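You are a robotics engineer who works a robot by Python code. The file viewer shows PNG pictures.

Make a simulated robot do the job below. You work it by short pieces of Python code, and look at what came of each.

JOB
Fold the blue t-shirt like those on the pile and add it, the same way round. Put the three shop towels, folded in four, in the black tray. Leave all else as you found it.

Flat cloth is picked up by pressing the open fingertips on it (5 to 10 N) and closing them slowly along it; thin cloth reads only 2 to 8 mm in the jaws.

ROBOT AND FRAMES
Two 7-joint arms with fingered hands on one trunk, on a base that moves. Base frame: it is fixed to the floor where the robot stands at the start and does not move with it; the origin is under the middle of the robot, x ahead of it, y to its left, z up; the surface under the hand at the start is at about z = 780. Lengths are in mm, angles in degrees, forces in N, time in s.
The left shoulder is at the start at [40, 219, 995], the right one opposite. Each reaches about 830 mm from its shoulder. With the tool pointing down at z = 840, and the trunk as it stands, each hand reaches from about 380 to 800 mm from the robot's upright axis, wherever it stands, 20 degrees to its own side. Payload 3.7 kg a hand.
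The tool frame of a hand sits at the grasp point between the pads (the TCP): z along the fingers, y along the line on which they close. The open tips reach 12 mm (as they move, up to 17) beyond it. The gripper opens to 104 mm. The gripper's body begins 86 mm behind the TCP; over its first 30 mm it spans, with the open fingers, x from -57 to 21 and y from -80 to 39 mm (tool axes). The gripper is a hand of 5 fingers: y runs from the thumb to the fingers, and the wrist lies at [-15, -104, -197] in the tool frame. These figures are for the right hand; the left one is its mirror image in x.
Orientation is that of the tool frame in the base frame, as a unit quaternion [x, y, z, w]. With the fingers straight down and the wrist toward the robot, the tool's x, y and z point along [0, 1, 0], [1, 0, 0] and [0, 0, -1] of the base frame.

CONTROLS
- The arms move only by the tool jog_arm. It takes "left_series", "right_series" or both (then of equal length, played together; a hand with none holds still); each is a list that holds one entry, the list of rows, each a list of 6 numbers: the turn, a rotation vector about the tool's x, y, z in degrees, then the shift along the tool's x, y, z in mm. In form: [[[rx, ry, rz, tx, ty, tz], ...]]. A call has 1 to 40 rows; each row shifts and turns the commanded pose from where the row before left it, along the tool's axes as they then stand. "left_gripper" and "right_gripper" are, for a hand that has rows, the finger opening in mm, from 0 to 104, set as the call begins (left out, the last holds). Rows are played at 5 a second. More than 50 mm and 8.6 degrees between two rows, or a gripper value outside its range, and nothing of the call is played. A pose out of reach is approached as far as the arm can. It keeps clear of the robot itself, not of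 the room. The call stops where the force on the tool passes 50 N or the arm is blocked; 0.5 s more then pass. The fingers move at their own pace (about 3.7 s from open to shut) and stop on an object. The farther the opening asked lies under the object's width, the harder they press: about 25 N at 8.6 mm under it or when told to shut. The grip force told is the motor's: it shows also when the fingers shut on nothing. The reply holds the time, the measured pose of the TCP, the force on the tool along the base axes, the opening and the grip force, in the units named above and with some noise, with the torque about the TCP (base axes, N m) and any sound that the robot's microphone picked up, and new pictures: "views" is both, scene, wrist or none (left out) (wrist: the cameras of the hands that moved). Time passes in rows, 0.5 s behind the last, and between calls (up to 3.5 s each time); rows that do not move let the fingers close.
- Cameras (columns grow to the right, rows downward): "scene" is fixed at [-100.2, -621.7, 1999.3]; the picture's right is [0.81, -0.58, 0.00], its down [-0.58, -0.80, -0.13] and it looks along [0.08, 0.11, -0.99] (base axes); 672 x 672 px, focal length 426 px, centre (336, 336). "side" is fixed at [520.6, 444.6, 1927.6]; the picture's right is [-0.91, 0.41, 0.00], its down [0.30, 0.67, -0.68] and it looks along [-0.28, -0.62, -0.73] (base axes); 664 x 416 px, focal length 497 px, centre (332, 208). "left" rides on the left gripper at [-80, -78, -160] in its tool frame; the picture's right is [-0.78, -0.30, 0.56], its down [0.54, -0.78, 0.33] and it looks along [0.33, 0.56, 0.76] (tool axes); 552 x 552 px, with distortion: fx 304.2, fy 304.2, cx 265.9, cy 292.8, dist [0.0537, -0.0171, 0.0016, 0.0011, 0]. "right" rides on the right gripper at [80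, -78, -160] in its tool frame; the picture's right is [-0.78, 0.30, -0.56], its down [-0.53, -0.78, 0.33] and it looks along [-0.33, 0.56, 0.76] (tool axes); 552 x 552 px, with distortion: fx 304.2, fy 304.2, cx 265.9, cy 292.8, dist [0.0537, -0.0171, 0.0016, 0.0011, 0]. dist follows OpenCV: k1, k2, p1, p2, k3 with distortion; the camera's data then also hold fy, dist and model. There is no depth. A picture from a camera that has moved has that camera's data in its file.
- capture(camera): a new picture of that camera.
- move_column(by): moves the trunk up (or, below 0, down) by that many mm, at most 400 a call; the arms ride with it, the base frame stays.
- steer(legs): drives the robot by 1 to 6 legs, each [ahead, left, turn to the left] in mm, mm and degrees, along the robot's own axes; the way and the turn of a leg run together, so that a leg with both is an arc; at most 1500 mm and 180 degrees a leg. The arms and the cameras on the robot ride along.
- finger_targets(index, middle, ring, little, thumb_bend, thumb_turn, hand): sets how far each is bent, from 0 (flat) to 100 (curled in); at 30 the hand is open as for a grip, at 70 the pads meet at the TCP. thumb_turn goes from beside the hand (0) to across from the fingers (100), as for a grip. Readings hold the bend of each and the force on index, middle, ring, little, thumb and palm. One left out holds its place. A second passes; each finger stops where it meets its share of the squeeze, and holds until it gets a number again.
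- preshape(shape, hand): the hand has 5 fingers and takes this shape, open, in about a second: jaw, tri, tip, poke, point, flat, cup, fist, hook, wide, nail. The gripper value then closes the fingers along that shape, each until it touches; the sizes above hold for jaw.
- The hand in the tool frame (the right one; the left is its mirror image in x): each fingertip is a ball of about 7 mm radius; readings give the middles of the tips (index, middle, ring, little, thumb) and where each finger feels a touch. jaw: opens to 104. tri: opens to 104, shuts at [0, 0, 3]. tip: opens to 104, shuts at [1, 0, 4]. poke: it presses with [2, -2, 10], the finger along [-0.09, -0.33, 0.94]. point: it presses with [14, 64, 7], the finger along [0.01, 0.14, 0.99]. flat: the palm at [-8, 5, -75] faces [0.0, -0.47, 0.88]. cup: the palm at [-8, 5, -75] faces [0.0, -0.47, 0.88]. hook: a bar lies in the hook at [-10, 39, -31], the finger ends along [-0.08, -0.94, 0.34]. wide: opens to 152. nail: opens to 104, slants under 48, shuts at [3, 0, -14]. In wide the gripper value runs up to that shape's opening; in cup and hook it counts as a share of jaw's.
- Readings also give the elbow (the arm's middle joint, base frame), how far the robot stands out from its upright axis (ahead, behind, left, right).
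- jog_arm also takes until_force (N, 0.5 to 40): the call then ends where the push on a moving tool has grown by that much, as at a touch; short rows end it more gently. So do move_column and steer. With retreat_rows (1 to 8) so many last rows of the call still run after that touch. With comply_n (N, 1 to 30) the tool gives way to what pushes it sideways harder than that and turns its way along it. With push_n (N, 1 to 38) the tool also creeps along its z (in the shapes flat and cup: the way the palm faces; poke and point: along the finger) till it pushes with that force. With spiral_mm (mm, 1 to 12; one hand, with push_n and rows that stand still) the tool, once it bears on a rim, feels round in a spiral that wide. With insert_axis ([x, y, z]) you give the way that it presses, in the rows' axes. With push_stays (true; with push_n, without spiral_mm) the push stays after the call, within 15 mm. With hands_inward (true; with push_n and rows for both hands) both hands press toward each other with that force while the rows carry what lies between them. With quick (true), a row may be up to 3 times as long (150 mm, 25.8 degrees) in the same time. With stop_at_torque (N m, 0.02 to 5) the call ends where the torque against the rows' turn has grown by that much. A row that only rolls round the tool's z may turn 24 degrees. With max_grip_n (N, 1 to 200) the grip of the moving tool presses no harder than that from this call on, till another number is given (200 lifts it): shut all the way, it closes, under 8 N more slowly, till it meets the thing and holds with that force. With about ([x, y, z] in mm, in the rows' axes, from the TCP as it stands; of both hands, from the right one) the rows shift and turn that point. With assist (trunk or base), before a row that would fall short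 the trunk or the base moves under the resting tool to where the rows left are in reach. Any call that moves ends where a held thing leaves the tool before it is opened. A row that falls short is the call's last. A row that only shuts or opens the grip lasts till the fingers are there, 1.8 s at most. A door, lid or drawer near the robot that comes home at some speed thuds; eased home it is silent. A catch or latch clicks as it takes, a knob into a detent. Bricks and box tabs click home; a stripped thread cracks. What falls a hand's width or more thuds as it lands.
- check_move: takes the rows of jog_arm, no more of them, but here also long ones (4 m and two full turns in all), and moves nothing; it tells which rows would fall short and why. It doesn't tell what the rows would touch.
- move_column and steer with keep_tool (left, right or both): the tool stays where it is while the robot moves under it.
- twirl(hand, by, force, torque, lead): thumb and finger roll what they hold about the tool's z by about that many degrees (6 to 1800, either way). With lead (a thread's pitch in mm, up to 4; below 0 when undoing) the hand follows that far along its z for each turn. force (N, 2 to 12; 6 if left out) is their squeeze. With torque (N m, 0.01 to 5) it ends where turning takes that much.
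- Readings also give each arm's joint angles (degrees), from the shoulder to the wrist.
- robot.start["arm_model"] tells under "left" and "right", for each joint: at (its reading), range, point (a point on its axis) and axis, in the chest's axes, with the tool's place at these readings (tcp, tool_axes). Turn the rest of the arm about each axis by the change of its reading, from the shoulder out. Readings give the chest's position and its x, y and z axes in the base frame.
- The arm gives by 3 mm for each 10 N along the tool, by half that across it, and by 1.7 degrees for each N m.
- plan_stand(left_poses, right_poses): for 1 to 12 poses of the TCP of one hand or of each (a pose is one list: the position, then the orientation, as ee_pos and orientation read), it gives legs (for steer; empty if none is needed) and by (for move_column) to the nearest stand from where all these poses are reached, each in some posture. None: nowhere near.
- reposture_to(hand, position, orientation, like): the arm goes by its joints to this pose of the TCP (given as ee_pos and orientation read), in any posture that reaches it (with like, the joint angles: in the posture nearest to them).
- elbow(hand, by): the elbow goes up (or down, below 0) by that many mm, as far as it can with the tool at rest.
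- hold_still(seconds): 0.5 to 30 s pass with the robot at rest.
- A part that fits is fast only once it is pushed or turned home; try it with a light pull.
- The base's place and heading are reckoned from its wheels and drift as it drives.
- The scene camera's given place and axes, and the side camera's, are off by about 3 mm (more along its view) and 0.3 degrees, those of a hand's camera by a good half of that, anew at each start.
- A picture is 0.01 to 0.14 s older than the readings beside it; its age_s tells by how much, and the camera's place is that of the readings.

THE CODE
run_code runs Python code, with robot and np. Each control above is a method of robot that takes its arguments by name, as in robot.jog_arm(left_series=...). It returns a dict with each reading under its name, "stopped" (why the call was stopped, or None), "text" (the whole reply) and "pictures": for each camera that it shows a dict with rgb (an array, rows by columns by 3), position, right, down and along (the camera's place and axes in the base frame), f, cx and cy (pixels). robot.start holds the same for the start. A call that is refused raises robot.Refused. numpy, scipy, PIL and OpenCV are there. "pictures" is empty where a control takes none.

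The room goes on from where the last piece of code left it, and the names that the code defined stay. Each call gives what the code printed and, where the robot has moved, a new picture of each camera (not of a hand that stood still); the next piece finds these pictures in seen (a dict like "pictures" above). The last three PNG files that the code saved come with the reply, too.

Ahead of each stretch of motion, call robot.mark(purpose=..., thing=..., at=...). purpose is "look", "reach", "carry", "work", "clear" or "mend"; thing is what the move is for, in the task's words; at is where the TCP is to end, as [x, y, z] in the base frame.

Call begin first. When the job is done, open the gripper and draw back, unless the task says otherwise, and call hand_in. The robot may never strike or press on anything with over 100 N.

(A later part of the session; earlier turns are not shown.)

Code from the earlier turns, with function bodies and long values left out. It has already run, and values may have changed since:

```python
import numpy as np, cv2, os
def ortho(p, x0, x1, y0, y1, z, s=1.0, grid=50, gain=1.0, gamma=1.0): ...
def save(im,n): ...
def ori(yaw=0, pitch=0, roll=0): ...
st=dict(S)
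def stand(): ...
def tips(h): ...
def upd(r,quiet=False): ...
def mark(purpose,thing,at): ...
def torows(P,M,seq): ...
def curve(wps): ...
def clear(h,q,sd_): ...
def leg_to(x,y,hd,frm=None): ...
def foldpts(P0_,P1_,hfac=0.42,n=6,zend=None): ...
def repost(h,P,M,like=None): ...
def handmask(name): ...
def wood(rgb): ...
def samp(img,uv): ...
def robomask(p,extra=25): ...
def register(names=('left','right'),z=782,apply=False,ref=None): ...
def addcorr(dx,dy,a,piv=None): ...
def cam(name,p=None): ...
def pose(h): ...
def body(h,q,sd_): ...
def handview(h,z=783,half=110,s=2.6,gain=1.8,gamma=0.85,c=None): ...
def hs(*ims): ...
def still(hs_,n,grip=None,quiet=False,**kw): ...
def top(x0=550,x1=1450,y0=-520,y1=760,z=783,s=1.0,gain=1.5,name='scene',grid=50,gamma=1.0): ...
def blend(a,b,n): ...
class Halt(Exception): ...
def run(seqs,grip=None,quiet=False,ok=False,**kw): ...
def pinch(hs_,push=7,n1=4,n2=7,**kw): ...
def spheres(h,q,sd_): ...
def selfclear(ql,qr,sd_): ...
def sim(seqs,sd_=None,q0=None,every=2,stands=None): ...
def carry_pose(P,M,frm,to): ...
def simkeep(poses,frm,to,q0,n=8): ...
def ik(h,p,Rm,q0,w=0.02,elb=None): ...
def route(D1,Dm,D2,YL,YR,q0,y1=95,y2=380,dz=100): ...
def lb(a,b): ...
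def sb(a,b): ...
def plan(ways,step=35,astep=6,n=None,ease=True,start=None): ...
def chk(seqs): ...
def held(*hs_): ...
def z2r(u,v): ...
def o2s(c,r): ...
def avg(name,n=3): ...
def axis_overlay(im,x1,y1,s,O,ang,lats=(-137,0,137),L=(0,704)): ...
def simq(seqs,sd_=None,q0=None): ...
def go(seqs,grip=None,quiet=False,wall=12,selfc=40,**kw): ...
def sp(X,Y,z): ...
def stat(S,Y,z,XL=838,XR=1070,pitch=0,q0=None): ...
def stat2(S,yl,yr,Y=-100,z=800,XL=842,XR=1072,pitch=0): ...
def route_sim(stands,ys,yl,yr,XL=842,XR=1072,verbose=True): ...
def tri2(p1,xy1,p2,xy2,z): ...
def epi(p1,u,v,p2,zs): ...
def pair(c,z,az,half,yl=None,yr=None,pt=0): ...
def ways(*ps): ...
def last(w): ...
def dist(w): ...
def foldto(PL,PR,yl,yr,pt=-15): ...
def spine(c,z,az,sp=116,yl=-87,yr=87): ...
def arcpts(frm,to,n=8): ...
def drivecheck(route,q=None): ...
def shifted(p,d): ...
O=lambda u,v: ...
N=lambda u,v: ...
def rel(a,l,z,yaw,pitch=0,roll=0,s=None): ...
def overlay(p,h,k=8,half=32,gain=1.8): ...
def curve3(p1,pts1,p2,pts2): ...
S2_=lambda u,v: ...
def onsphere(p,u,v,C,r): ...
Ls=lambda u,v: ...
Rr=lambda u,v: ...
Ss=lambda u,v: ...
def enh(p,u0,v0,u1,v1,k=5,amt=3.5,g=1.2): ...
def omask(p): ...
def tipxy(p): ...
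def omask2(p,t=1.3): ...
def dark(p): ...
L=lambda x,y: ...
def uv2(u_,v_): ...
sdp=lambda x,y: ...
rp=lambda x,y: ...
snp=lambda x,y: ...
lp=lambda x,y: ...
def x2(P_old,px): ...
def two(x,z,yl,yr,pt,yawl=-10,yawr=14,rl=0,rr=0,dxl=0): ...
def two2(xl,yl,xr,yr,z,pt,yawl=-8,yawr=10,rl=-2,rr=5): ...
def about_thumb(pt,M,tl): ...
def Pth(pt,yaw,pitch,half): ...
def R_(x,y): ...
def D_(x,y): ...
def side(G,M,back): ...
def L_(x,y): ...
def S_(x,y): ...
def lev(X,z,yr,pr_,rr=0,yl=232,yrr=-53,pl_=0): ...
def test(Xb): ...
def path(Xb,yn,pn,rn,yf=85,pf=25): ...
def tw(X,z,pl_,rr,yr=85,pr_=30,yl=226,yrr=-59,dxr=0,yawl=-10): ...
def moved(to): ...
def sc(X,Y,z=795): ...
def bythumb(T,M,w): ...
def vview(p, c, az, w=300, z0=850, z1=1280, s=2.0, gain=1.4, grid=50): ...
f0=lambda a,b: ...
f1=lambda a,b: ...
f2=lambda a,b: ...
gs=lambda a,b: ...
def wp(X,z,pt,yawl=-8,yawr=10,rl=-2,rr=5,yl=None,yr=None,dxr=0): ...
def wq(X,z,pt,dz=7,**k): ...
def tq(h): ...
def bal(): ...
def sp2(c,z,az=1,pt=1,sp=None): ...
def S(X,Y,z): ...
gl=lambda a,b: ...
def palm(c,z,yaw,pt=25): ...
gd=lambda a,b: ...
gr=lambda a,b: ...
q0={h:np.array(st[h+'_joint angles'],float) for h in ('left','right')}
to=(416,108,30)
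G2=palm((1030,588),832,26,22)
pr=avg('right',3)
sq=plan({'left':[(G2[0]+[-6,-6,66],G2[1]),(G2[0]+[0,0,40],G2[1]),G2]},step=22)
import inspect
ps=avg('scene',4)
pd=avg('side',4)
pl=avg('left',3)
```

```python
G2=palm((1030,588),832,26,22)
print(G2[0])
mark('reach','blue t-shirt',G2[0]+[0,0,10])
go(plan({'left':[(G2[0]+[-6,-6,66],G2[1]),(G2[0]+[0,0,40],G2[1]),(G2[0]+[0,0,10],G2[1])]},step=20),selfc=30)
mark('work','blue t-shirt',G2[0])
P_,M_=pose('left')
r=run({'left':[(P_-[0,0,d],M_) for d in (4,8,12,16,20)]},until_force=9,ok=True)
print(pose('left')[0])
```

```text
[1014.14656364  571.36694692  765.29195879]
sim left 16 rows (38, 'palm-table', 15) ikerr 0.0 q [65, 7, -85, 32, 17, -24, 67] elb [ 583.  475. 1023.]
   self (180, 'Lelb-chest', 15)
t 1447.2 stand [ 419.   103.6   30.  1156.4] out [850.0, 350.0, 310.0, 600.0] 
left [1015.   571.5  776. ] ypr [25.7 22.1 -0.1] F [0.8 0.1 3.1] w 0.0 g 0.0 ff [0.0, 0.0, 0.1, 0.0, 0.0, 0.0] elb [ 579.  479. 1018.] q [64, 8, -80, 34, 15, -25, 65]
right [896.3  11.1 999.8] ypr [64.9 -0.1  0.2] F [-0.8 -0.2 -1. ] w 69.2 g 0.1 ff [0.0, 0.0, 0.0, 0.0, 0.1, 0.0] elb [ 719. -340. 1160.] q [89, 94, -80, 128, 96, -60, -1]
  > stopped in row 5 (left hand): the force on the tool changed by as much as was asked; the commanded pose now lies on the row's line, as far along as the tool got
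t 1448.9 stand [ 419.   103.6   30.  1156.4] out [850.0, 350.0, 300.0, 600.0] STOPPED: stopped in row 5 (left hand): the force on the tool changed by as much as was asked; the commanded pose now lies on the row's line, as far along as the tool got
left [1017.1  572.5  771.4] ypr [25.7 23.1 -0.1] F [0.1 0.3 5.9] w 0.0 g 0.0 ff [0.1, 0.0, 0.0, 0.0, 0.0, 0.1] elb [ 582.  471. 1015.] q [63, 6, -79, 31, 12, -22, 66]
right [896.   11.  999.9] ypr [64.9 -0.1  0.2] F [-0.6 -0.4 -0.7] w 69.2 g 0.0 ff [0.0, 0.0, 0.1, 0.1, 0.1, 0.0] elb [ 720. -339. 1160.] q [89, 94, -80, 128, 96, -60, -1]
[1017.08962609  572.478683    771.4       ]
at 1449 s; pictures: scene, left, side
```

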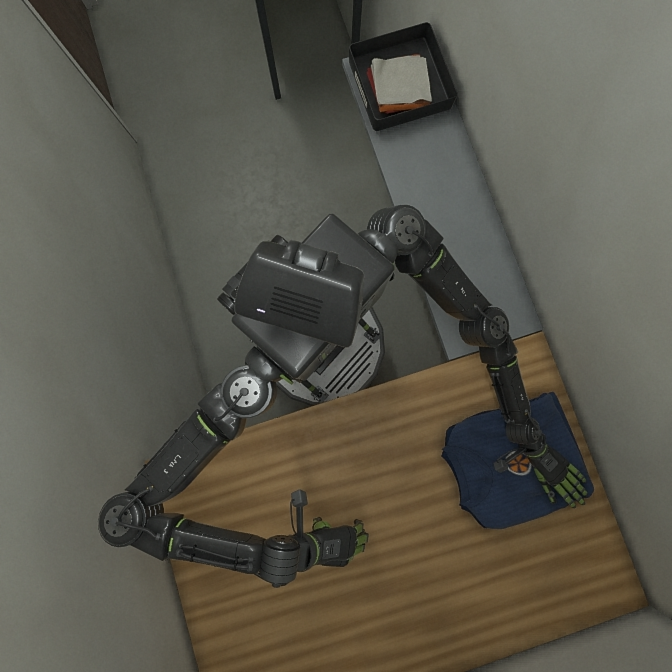

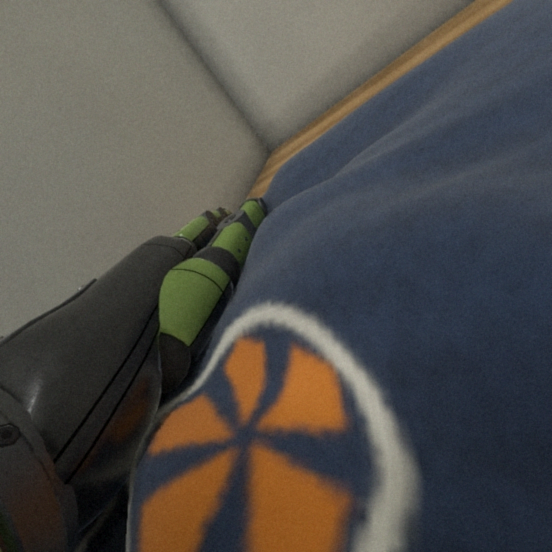

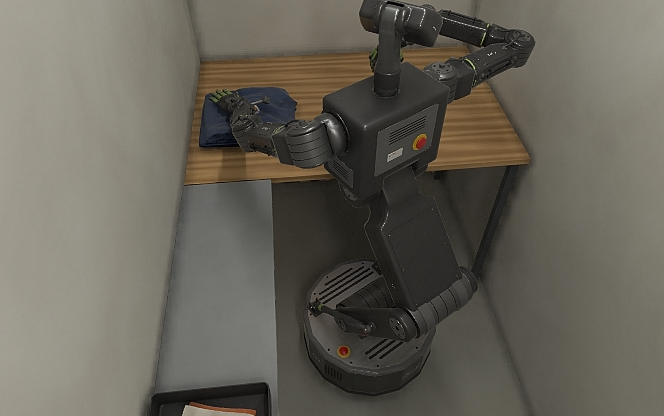

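```python
G3=palm((1040,490),832,22,22)
P_,M_=pose('left')
mark('reach','blue t-shirt',G3[0]+[0,0,10])
go(plan({'left':[(P_+[0,0,35],M_),(P_+[0,-10,58],M_),(G3[0]+[0,10,62],G3[1]),(G3[0]+[0,0,40],G3[1]),(G3[0]+[0,0,12],G3[1])]},step=20),selfc=30)
mark('work','blue t-shirt',G3[0])
P_,M_=pose('left')
r=run({'left':[(P_-[0,0,d],M_) for d in (4,8,12,16,20)]},until_force=8,ok=True)
print(pose('left')[0])
```

```text
sim left 12 rows (40, 'palm-table', 11) ikerr 0.0 q [63, 5, -86, 45, 10, -34, 75] elb [ 586.  463. 1016.]
   self (173, 'Lelb-chest', 11)
t 1451.8 stand [ 419.   103.6   30.  1157.1] out [810.0, 350.0, 300.0, 600.0] 
left [1021.1  474.1  775.3] ypr [22.4 21.1 -0.2] F [0.7 0.3 3.2] w 0.0 g 0.0 ff [0.0, 0.1, 0.1, 0.0, 0.0, 0.1] elb [ 580.  463. 1004.] q [60, 5, -79, 46, 8, -36, 69]
right [ 896.1   11.2 1000. ] ypr [64.9 -0.1  0.2] F [-0.7 -0.  -0.7] w 69.2 g 0.1 ff [0.1, 0.1, 0.0, 0.0, 0.0, 0.0] elb [ 720. -340. 1161.] q [89, 94, -80, 128, 96, -60, -1]
  > stopped in row 5 (left hand): the force on the tool changed by as much as was asked; the commanded pose now lies on the row's line, as far along as the tool got
t 1453.5 stand [ 419.   103.6   30.  1156.9] out [810.0, 350.0, 300.0, 600.0] STOPPED: stopped in row 5 (left hand): the force on the tool changed by as much as was asked; the commanded pose now lies on the row's line, as far along as the tool got
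left [1022.1  474.1  771.3] ypr [22.3 21.9 -0. ] F [0.6 1.4 6.2] w 0.0 g 0.0 ff [0.0, 0.1, 0.0, 0.0, 0.0, 0.0] elb [ 581.  459. 1001.] q [60, 4, -78, 45, 6, -34, 70]
right [896.1  11.2 999.8] ypr [64.9 -0.1  0.2] F [-0.7 -0.4 -0.9] w 69.2 g 0.0 ff [0.1, 0.0, 0.0, 0.1, 0.0, 0.0] elb [ 720. -339. 1161.] q [89, 94, -80, 128, 96, -60, -1]
[1022.0583845  474.1315354  771.3      ]
at 1453 s; pictures: scene, left, side
```

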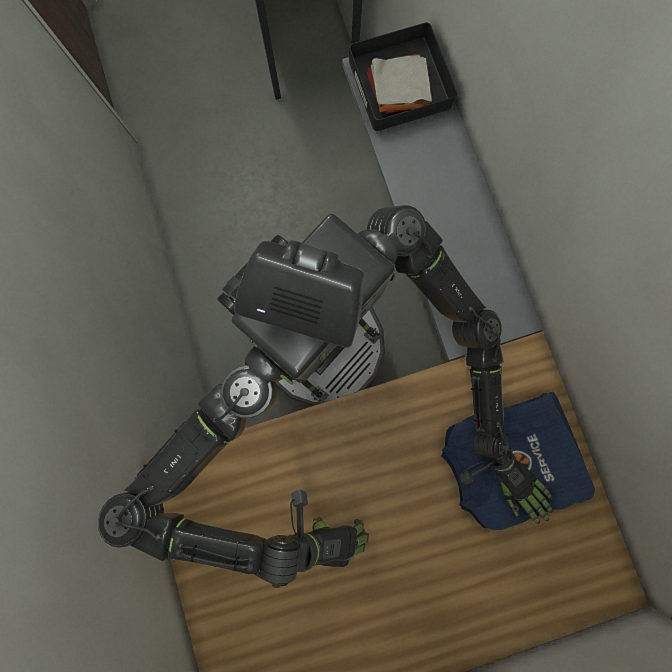

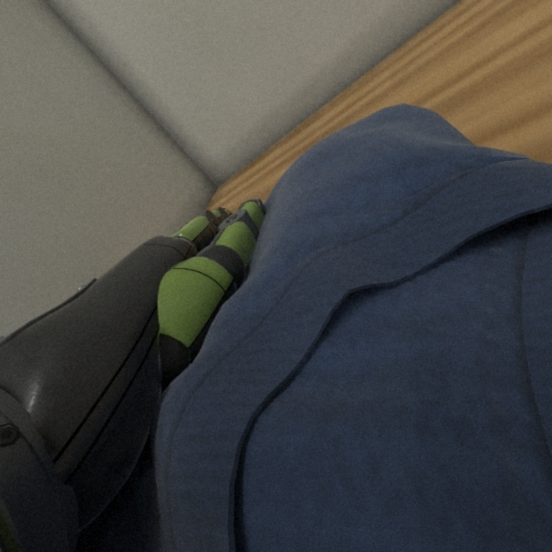

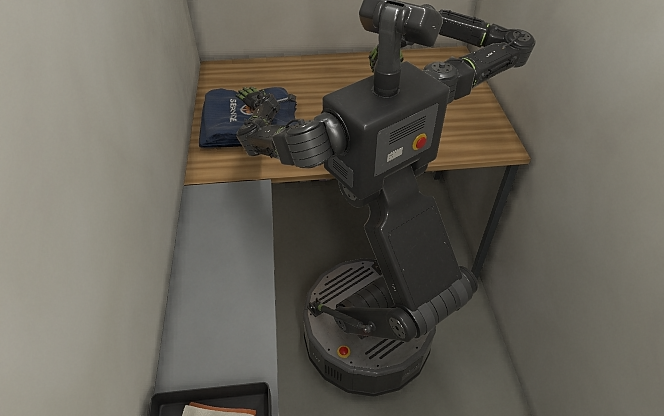

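```python
P_,M_=pose('left')
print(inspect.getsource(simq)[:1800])
for tgt,ypr in (((830,290,985),(15,5,0)),((850,270,980),(5,5,0)),((800,300,1000),(15,0,0))):
    sq=plan({'left':[(P_+[0,0,40],M_),(P_+[-10,-10,90],M_),(np.array([930,385,925.]),ori(20,13,0)),(np.array(tgt,float),ori(*ypr))]},step=25)
    try:
        print(tgt,ypr); simq(sq)
    except Exception as e: print('err',e)
```

```text
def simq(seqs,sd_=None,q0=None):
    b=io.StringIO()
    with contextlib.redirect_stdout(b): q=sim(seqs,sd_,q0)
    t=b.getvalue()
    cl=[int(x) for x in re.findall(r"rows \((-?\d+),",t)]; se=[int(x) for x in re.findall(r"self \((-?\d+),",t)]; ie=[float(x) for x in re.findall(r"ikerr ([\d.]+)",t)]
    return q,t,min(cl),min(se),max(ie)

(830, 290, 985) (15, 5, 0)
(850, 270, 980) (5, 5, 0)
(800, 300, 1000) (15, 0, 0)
at 1453 s; pictures: none, as the robot has not moved
```

```python
for tgt,ypr in (((830,290,985),(15,5,0)),((850,270,980),(5,5,0)),((800,300,1000),(15,0,0)),((860,280,970),(15,10,0))):
    sq=plan({'left':[(P_+[0,0,40],M_),(P_+[-10,-10,90],M_),(np.array([930,385,925.]),ori(20,13,0)),(np.array(tgt,float),ori(*ypr))]},step=25)
    q,t,cl,se,ie=simq(sq); print(tgt,ypr,'\n',t)
```

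```text
(830, 290, 985) (15, 5, 0) 
 sim left 19 rows (44, 'palm-table', 0) ikerr 0.0 q [82, 15, -79, 113, 44, -93, 76] elb [ 577.  525. 1115.]
   self (154, 'Lwr-head', 18)

(850, 270, 980) (5, 5, 0) 
 sim left 19 rows (44, 'palm-table', 0) ikerr 0.0 q [79, 14, -77, 109, 45, -86, 65] elb [ 582.  517. 1102.]
   self (160, 'Lcam-Rcam', 18)

(800, 300, 1000) (15, 0, 0) 
 sim left 20 rows (44, 'palm-table', 0) ikerr 0.0 q [88, 19, -80, 116, 56, -93, 78] elb [ 565.  542. 1149.]
   self (144, 'Lwr-head', 19)

(860, 280, 970) (15, 10, 0) 
 sim left 18 rows (44, 'palm-table', 0) ikerr 0.0 q [76, 12, -79, 109, 34, -91, 74] elb [ 586.  508. 1087.]
   self (152, 'Lcam-Rif', 17)
at 1453 s; pictures: none, as the robot has not moved
```

```python
mark('clear','blue t-shirt',np.array([850,270,980.]))
sq=plan({'left':[(P_+[0,0,40],M_),(P_+[-10,-10,90],M_),(np.array([930,385,925.]),ori(20,13,0)),(np.array([850,270,980.]),ori(5,5,0))]},step=25)
go(sq,selfc=30)
r=robot.preshape(shape='jaw',hand='left'); print(r['text'][:600])
ps=avg('scene',5); pd=avg('side',5); pl=avg('left',3)
o=ortho(ps,720,1200,260,730,820,s=2.0,grid=50,gain=1.6)
save(o,'a'); save(enh(pd,170,60,330,180,6),'b'); save(enh(ps,330,10,470,140,6),'c')
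```

```text
sim left 19 rows (44, 'palm-table', 0) ikerr 0.0 q [79, 14, -77, 109, 45, -86, 65] elb [ 582.  517. 1102.]
   self (160, 'Lcam-Rcam', 18)
t 1457.7 stand [ 419.   103.6   30.  1156.7] out [570.0, 350.0, 330.0, 600.0] 
Traceback (most recent call last):
  File "code121", line 12, in go
    chk(seqs); return run(seqs,grip=grip,quiet=quiet,**kw)
                      ~~~^^^^^^^^^^^^^^^^^^^^^^^^^^^^^^^^^
  File "code28", line 6, in run
    r=upd(robot.jog_arm(**a,**kw),quiet)
  File "code7", line 38, in upd
    if not quiet: show()
                  ~~~~^^
  File "code7", line 32, in show
    print(h,P.round(1),'ypr',ypr(M).round(1),'F',b2w(st[h+'_wrist_force']).round(1),'w',st[h+'_grip_width'],'g',st[h+'_grip_force'],'ff',st[h+'_finger forces'],'elb',t2w(st[h+'_elbow']).round(0),'q',np.round(st[h+'_joint angles']).astype(int).tolist())
                             ~~~^^^
TypeError: 'tuple' object is not callable
at 1458 s; pictures: scene, left, side
```

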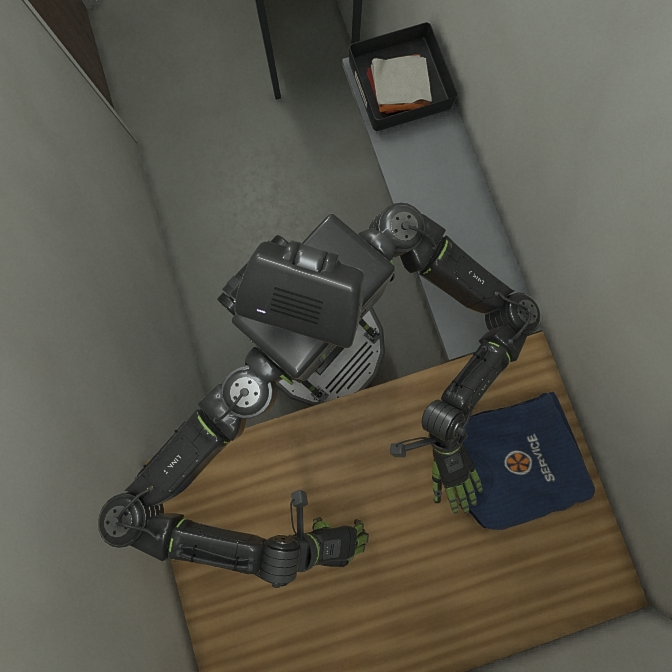

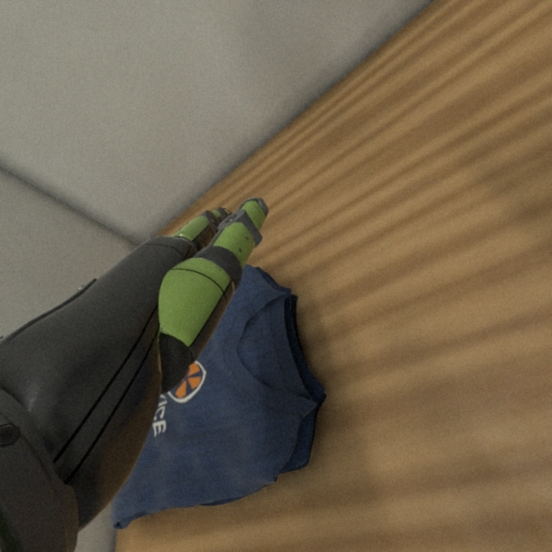

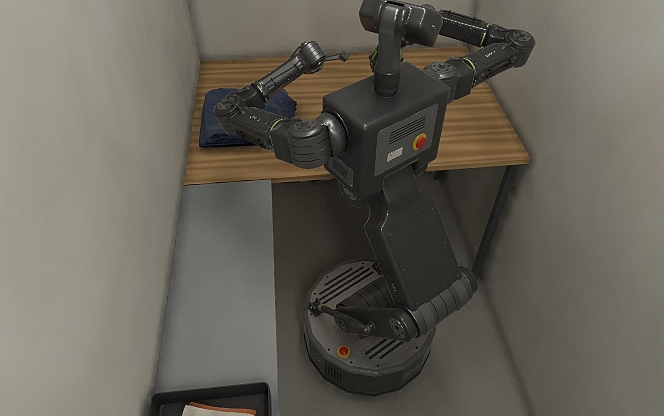

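```python
r=robot.preshape(shape='jaw',hand='left'); print(r['text'][:900])
ps=avg('scene',5); pd=avg('side',5); pl=avg('left',3)
o=ortho(ps,720,1200,260,730,820,s=2.0,grid=50,gain=1.6)
save(o,'a'); save(enh(pd,170,60,330,180,6),'b'); save(enh(ps,330,10,470,140,6),'c')
```

```text
time: 1458.6
left_ee_pos: [44.2, -898.5, 980.1]
left_orientation: [0.996, -0.076, -0.004, 0.036]
left_wrist_force: [0.0, -0.6, 0.3]
left_ft_torque: [0.15, -0.04, 0.0]
left_grip_width: 96.9
left_grip_force: 0.0
left_shape: jaw
left_bend: [29.0, 29.0, 27.0, 25.0, 32.0, 88.0]
left_finger forces: [0.0, 0.1, 0.0, 0.0, 0.1, 0.0]
left_fingertips: [[-7.0, 61.5, 2.3], [11.5, 60.2, 4.6], [28.0, 64.1, -2.2], [43.9, 58.9, -21.5], [-8.2, -54.0, 3.3]]
left_joint angles: [75.2, 12.3, -72.2, 108.2, 42.9, -89.1, 61.3]
left_elbow: [345.1, -692.9, 1083.0]
right_ee_pos: [-214.4, -879.8, 999.8]
right_orientation: [0.902, 0.431, 0.001, -0.001]
right_wrist_force: [0.1, 0.8, -0.7]
right_ft_torque: [-0.13, -0.06, -0.06]
right_grip_width: 69.2
right_grip_force: 0.1
right_shape: jaw
right_bend: [43.0, 43.0, 43.0, 43.0, 44.0, 99.0]
right_finger forces: [0.1, 0.0, 0.1, 0.0, 0.0, 0.1]
right_fingertips: [[6.0, 42.2, 4
at 1462 s; pictures: scene, left, side, a.png, b.png, c.png
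```

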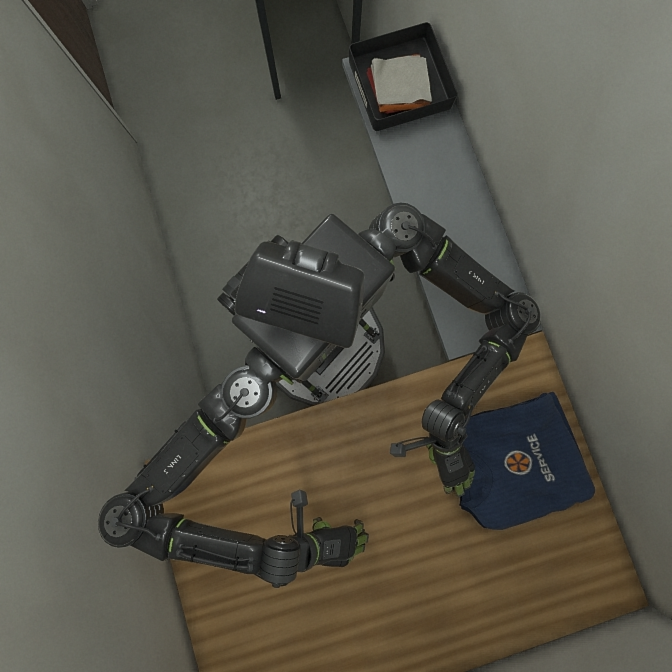

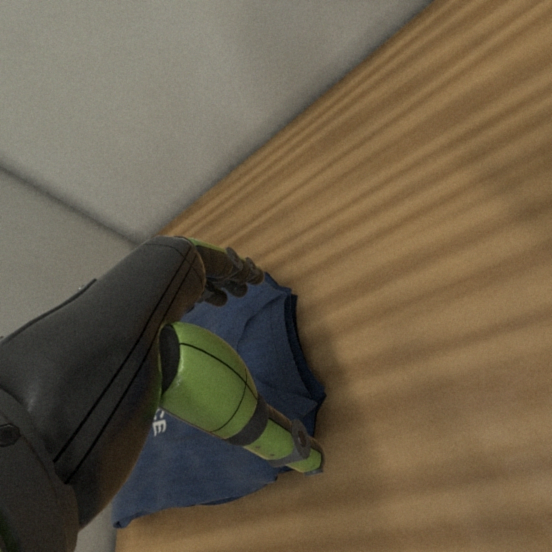

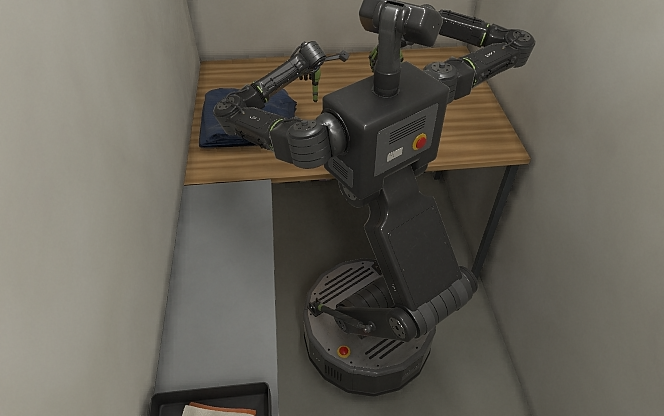

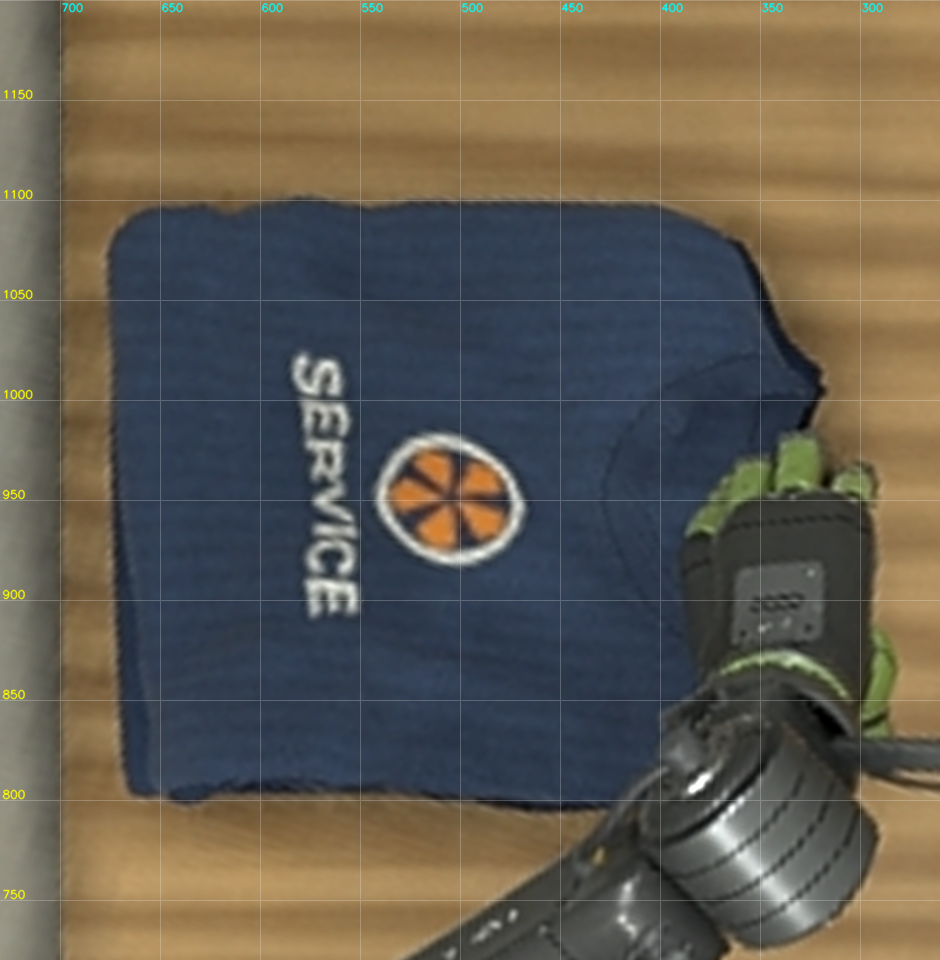

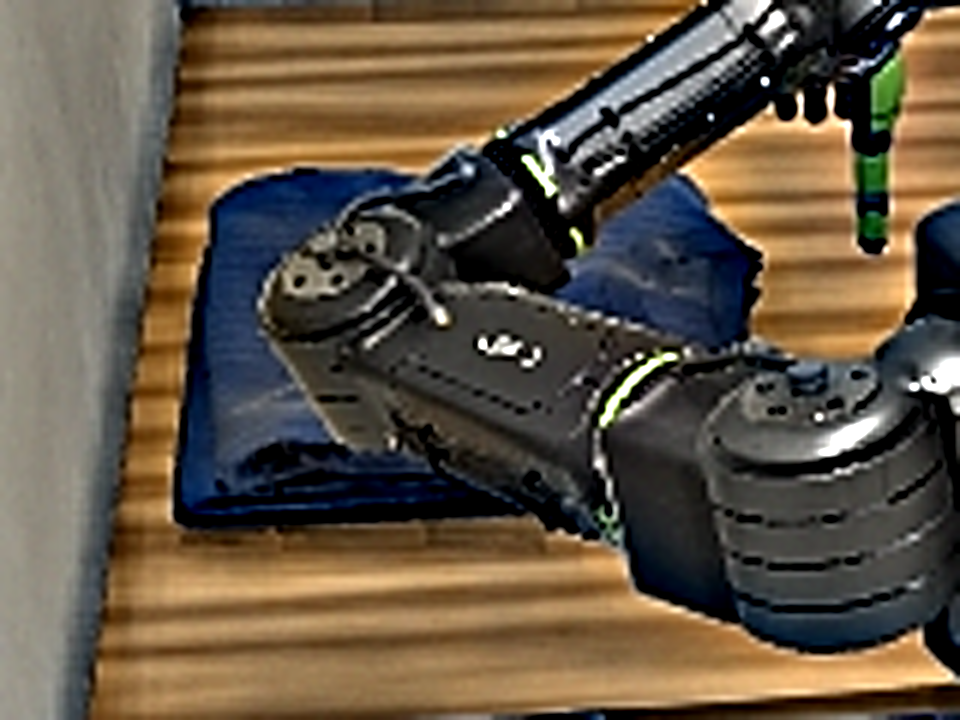

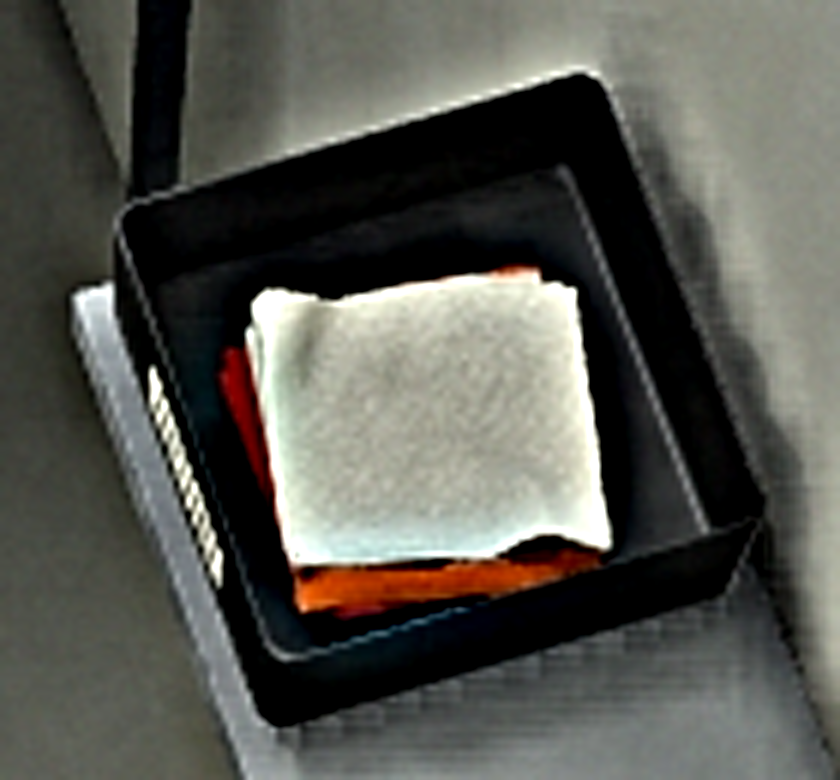

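Request:
hand_in()

```text
Handed in.
```

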